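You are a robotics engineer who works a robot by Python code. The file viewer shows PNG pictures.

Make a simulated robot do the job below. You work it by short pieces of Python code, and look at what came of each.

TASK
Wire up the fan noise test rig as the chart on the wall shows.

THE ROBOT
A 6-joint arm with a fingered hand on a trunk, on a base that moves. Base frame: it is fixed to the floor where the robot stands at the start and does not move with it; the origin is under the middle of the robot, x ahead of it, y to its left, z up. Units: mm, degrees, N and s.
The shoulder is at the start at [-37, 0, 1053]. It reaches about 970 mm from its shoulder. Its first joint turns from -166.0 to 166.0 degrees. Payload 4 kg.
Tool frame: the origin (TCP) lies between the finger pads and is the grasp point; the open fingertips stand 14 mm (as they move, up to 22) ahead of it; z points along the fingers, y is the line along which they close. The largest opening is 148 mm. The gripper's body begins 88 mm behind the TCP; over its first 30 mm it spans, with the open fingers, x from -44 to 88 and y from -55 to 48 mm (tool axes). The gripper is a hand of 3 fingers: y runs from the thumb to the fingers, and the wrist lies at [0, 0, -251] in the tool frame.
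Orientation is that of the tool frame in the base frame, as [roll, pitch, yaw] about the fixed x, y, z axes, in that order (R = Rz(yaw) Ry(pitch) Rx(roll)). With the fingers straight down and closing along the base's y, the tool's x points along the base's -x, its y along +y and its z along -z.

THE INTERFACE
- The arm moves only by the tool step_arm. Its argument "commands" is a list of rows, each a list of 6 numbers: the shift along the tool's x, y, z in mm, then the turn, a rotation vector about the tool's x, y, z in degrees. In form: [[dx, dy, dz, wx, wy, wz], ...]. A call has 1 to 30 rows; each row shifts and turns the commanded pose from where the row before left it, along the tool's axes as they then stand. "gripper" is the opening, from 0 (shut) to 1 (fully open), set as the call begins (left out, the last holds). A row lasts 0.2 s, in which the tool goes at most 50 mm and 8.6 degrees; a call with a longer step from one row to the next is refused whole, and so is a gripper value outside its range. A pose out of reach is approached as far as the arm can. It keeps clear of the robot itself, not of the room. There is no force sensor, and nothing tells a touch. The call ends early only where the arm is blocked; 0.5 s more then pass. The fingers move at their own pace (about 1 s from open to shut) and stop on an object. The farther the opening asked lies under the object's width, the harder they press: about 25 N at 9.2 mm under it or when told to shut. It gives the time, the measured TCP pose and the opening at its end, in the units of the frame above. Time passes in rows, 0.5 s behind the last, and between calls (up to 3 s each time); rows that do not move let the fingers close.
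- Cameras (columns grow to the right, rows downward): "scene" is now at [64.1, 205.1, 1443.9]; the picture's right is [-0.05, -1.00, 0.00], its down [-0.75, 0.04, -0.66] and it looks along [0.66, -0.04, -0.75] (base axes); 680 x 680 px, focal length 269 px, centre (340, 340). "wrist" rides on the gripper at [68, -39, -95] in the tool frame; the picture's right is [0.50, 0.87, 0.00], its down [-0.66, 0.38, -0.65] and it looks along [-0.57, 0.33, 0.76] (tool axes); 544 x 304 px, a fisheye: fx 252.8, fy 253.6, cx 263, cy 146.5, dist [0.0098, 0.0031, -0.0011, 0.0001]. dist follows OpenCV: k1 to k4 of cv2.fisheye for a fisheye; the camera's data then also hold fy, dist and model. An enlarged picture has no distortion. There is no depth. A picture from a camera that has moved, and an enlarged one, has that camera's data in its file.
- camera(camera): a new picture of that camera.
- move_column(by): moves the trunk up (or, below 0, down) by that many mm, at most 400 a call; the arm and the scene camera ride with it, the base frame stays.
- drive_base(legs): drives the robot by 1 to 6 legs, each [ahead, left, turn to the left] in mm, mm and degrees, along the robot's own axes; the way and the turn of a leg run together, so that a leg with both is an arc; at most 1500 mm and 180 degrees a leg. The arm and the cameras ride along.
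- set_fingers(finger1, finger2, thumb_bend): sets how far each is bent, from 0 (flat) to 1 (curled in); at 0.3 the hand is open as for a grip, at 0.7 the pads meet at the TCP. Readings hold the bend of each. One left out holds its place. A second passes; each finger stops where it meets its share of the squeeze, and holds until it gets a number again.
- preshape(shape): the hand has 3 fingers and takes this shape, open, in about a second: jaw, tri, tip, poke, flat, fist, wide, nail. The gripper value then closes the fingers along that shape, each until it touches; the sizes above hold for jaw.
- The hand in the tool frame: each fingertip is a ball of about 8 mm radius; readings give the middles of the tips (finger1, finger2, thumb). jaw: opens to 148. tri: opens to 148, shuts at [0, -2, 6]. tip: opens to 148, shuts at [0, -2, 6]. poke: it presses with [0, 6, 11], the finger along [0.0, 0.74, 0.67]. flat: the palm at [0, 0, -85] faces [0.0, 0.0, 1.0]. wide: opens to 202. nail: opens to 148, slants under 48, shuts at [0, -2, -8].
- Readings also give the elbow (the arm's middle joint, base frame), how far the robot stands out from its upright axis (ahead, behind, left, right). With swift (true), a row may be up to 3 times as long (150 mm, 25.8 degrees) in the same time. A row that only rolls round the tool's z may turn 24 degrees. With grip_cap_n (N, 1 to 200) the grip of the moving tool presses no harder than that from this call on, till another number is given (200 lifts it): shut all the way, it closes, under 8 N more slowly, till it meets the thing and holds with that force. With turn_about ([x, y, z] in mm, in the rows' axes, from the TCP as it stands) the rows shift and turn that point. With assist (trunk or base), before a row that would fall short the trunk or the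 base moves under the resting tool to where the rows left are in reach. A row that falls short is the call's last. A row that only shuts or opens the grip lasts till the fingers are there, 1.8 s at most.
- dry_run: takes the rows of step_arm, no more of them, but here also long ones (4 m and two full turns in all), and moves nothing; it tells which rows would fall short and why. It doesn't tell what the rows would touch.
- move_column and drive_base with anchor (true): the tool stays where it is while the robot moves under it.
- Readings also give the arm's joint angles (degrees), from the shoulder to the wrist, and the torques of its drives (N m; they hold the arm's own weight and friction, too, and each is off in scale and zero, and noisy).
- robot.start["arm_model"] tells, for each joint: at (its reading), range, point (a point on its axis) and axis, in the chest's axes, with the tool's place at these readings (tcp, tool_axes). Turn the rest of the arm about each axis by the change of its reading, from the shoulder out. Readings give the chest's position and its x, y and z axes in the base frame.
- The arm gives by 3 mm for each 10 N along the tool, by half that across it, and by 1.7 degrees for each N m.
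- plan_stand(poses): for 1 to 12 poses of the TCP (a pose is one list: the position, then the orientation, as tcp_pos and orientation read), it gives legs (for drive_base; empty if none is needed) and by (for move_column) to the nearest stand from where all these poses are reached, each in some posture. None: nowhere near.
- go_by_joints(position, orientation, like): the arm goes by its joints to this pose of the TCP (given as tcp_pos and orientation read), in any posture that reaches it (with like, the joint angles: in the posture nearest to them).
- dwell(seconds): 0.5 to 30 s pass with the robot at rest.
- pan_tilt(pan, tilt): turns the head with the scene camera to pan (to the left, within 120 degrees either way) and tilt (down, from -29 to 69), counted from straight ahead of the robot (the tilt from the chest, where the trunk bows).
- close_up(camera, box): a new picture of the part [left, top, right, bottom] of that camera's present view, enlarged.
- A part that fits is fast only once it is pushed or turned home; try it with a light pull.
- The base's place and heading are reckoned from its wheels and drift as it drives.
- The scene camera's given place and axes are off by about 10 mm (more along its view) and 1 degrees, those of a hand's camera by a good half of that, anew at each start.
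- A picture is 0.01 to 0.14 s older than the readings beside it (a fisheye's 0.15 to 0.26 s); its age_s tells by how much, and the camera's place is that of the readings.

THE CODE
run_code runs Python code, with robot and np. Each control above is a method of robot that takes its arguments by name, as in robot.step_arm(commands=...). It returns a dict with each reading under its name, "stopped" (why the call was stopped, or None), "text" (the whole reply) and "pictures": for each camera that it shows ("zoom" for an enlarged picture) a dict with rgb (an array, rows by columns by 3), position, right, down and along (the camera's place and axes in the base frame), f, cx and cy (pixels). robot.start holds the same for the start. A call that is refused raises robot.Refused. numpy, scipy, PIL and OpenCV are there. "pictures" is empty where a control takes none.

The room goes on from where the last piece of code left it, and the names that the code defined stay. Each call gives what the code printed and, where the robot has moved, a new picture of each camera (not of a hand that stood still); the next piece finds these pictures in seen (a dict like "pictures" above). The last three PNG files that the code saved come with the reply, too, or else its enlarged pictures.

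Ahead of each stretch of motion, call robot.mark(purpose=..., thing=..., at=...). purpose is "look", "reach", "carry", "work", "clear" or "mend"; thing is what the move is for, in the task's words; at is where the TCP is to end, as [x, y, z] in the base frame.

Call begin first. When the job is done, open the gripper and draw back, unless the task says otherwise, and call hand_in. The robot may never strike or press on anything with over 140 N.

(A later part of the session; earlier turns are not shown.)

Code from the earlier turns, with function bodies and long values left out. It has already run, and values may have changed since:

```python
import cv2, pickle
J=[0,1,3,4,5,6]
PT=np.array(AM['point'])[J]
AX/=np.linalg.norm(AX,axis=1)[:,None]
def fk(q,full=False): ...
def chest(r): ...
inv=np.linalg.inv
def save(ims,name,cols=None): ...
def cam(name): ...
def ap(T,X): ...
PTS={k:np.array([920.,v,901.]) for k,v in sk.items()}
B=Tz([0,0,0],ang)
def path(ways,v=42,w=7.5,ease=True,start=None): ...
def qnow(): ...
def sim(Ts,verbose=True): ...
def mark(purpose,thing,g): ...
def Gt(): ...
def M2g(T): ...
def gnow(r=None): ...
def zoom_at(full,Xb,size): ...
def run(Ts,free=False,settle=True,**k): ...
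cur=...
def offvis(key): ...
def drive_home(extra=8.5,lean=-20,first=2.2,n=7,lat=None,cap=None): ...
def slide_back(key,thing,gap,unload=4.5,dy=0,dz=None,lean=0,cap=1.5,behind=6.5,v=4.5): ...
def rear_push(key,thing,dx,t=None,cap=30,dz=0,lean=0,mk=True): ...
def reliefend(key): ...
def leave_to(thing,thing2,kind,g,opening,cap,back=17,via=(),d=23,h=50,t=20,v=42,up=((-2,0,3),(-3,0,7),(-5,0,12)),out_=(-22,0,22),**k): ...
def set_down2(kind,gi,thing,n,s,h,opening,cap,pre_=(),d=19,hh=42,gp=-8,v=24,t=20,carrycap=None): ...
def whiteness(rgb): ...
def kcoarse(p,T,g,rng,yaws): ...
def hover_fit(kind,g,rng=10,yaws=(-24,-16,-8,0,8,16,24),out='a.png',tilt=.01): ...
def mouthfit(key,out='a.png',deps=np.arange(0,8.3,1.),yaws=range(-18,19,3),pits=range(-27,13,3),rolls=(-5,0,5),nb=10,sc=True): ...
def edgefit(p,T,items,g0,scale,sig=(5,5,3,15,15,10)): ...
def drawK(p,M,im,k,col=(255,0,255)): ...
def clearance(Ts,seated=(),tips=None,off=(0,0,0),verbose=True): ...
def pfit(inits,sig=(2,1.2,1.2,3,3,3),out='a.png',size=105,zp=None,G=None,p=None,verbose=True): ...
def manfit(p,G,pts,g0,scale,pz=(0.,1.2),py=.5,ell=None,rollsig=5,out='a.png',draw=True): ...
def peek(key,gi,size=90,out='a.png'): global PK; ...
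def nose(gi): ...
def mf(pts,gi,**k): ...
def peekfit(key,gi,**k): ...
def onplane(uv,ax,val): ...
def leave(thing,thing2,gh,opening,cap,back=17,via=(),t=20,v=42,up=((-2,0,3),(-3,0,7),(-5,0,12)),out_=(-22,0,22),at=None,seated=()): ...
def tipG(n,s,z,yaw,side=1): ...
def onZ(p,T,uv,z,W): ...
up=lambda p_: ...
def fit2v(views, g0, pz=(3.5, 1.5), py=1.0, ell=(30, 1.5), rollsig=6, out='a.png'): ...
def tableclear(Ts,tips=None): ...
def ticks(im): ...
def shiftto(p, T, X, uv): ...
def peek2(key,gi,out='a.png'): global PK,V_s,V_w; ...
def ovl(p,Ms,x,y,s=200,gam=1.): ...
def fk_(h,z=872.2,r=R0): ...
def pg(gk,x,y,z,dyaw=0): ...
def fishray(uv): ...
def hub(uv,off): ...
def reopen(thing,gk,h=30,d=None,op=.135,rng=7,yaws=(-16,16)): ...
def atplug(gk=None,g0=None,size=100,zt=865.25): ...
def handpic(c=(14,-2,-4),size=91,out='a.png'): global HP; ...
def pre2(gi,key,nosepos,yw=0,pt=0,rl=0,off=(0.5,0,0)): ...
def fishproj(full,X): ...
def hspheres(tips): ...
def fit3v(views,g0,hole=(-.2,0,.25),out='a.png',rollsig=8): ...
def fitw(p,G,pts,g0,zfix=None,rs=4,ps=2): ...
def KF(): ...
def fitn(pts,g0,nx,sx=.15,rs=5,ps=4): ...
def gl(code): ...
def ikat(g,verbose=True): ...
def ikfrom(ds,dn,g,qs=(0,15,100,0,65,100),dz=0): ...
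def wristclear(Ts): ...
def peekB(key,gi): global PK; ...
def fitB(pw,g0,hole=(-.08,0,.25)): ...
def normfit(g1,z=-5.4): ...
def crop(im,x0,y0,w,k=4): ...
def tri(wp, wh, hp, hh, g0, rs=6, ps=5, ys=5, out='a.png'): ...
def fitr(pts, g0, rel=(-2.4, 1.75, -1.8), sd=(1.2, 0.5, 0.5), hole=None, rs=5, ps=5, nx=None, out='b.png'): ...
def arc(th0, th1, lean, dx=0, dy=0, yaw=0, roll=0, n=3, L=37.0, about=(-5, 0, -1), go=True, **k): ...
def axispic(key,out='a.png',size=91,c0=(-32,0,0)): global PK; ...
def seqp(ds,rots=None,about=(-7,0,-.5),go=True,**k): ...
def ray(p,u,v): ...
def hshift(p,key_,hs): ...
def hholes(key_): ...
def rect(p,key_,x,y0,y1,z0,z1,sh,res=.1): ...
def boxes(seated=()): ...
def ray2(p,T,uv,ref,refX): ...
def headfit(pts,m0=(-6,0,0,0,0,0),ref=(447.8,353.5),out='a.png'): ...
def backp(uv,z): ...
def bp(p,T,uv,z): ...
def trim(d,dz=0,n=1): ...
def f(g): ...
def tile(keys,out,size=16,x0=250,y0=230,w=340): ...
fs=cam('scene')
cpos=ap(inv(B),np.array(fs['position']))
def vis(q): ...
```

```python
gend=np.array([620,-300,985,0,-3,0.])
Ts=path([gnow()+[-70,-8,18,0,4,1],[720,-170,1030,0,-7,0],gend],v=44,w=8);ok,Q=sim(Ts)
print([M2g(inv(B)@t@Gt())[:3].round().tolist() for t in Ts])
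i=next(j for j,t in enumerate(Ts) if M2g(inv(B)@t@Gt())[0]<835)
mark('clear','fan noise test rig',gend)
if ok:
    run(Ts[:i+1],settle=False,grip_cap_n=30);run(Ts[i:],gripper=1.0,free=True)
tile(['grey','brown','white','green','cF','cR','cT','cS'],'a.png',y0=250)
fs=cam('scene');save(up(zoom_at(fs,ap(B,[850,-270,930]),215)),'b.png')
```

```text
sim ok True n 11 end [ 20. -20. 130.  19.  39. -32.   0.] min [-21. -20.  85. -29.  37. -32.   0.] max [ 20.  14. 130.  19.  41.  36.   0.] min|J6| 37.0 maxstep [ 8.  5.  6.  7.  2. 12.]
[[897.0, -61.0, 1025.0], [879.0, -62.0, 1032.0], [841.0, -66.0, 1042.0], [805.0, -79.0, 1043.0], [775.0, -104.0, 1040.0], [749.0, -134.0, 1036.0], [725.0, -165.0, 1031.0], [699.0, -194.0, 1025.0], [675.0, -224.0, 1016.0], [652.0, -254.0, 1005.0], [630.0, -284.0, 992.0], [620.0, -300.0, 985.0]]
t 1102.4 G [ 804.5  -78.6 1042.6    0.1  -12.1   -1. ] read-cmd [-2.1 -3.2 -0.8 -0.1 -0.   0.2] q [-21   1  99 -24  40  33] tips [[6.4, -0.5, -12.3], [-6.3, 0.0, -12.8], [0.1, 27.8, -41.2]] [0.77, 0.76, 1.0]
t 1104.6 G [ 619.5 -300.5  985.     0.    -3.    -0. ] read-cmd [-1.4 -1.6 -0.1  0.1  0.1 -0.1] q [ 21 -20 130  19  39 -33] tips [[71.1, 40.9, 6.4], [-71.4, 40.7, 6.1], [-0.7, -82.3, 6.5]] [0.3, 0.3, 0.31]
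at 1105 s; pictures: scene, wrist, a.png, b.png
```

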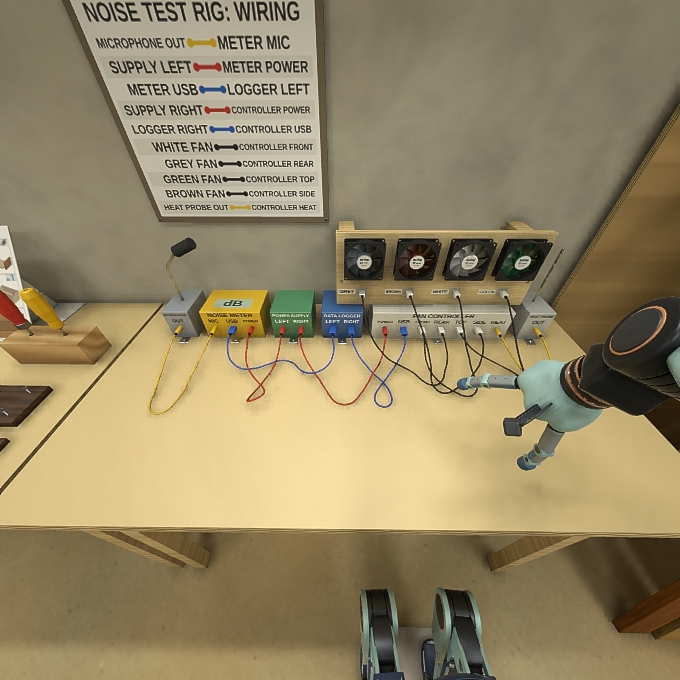

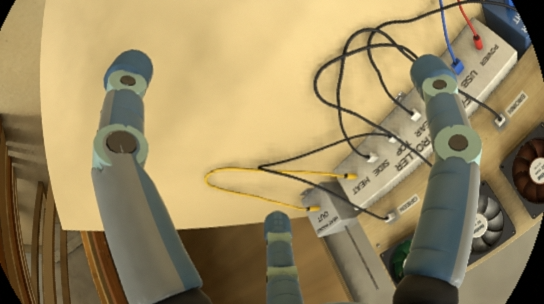

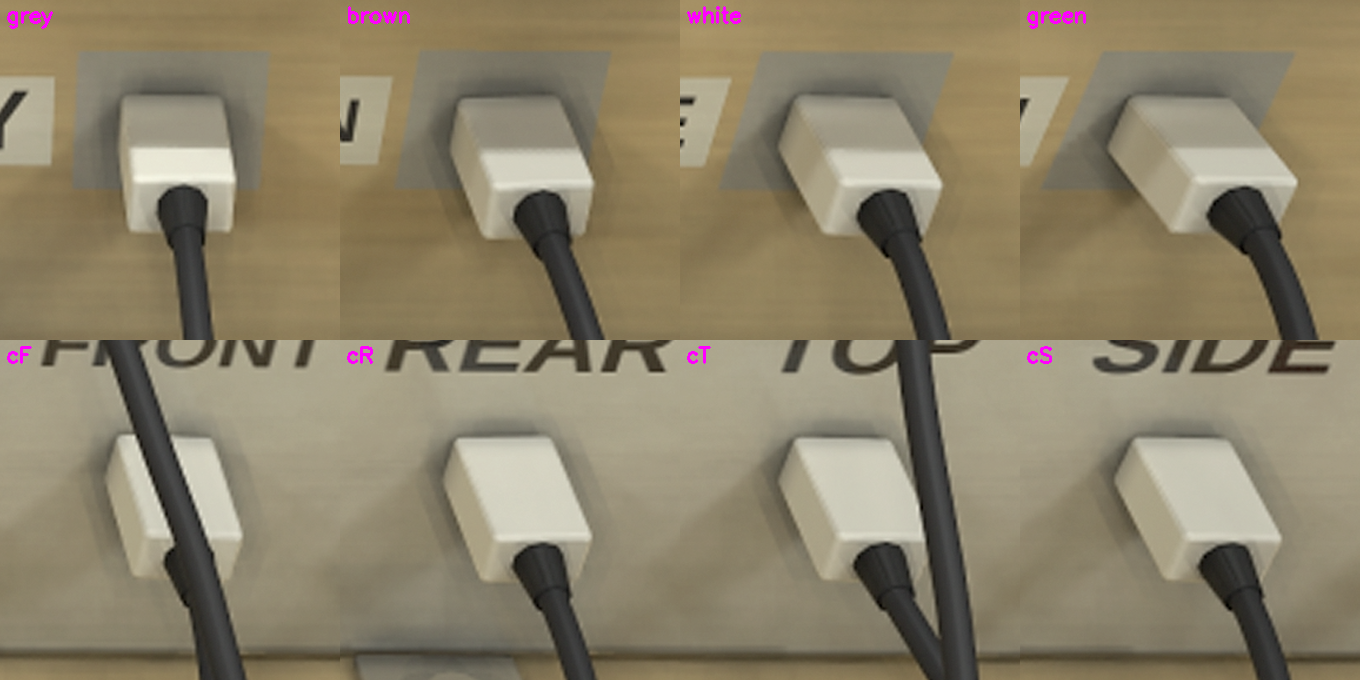

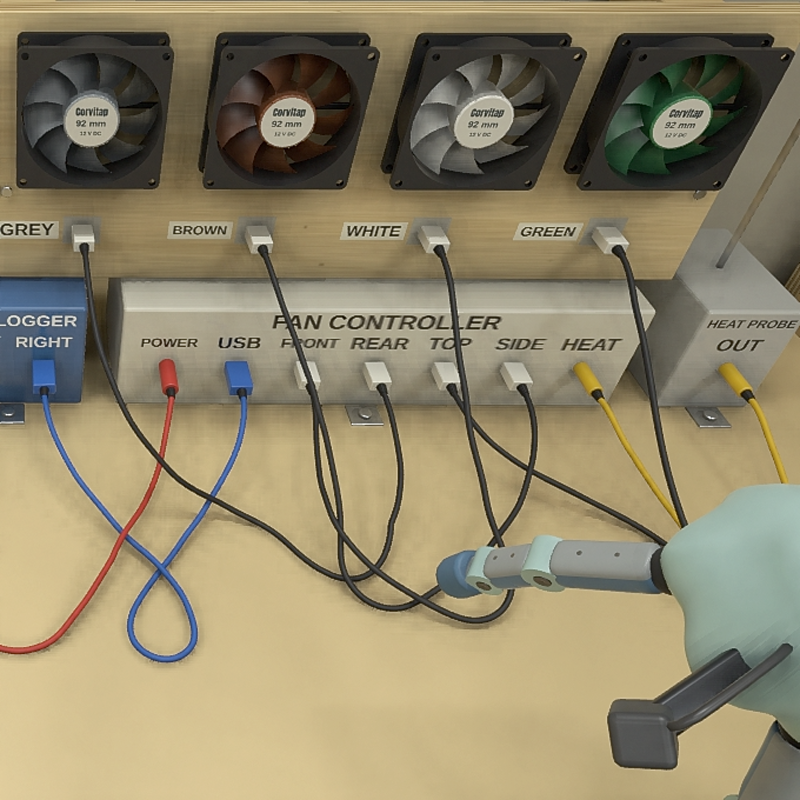

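```python
a_=robot.close_up(camera='scene',box=[80,0,330,225])['pictures']['zoom']['rgb']
b_=robot.close_up(camera='scene',box=[135,225,415,425])['pictures']['zoom']['rgb']
save(np.ascontiguousarray(a_),'a.png');save(np.ascontiguousarray(b_),'b.png')
```

```text
at 1105 s; pictures: a.png, b.png
```

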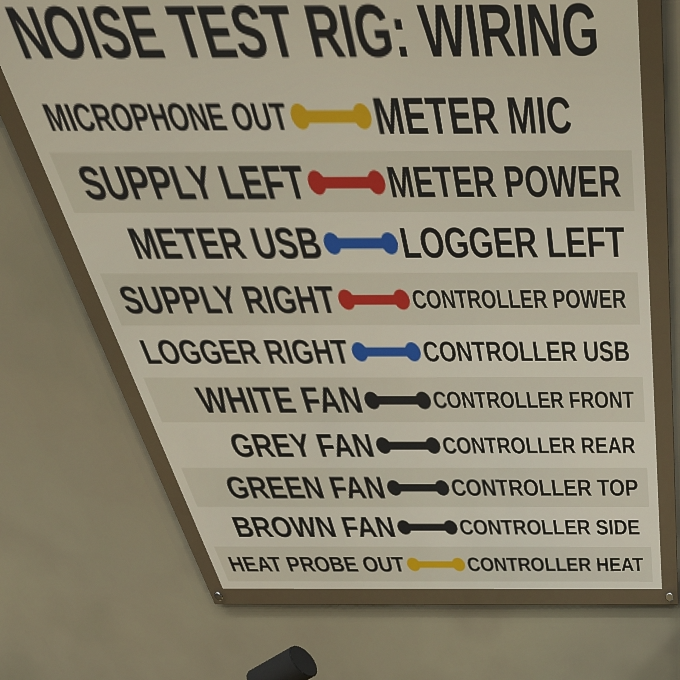

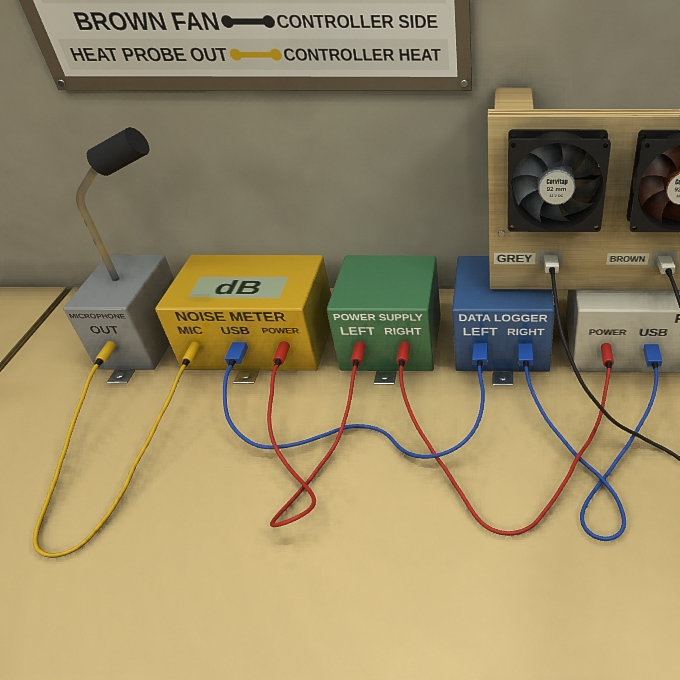

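Request:
hand_in()

```text
Handed in.
```

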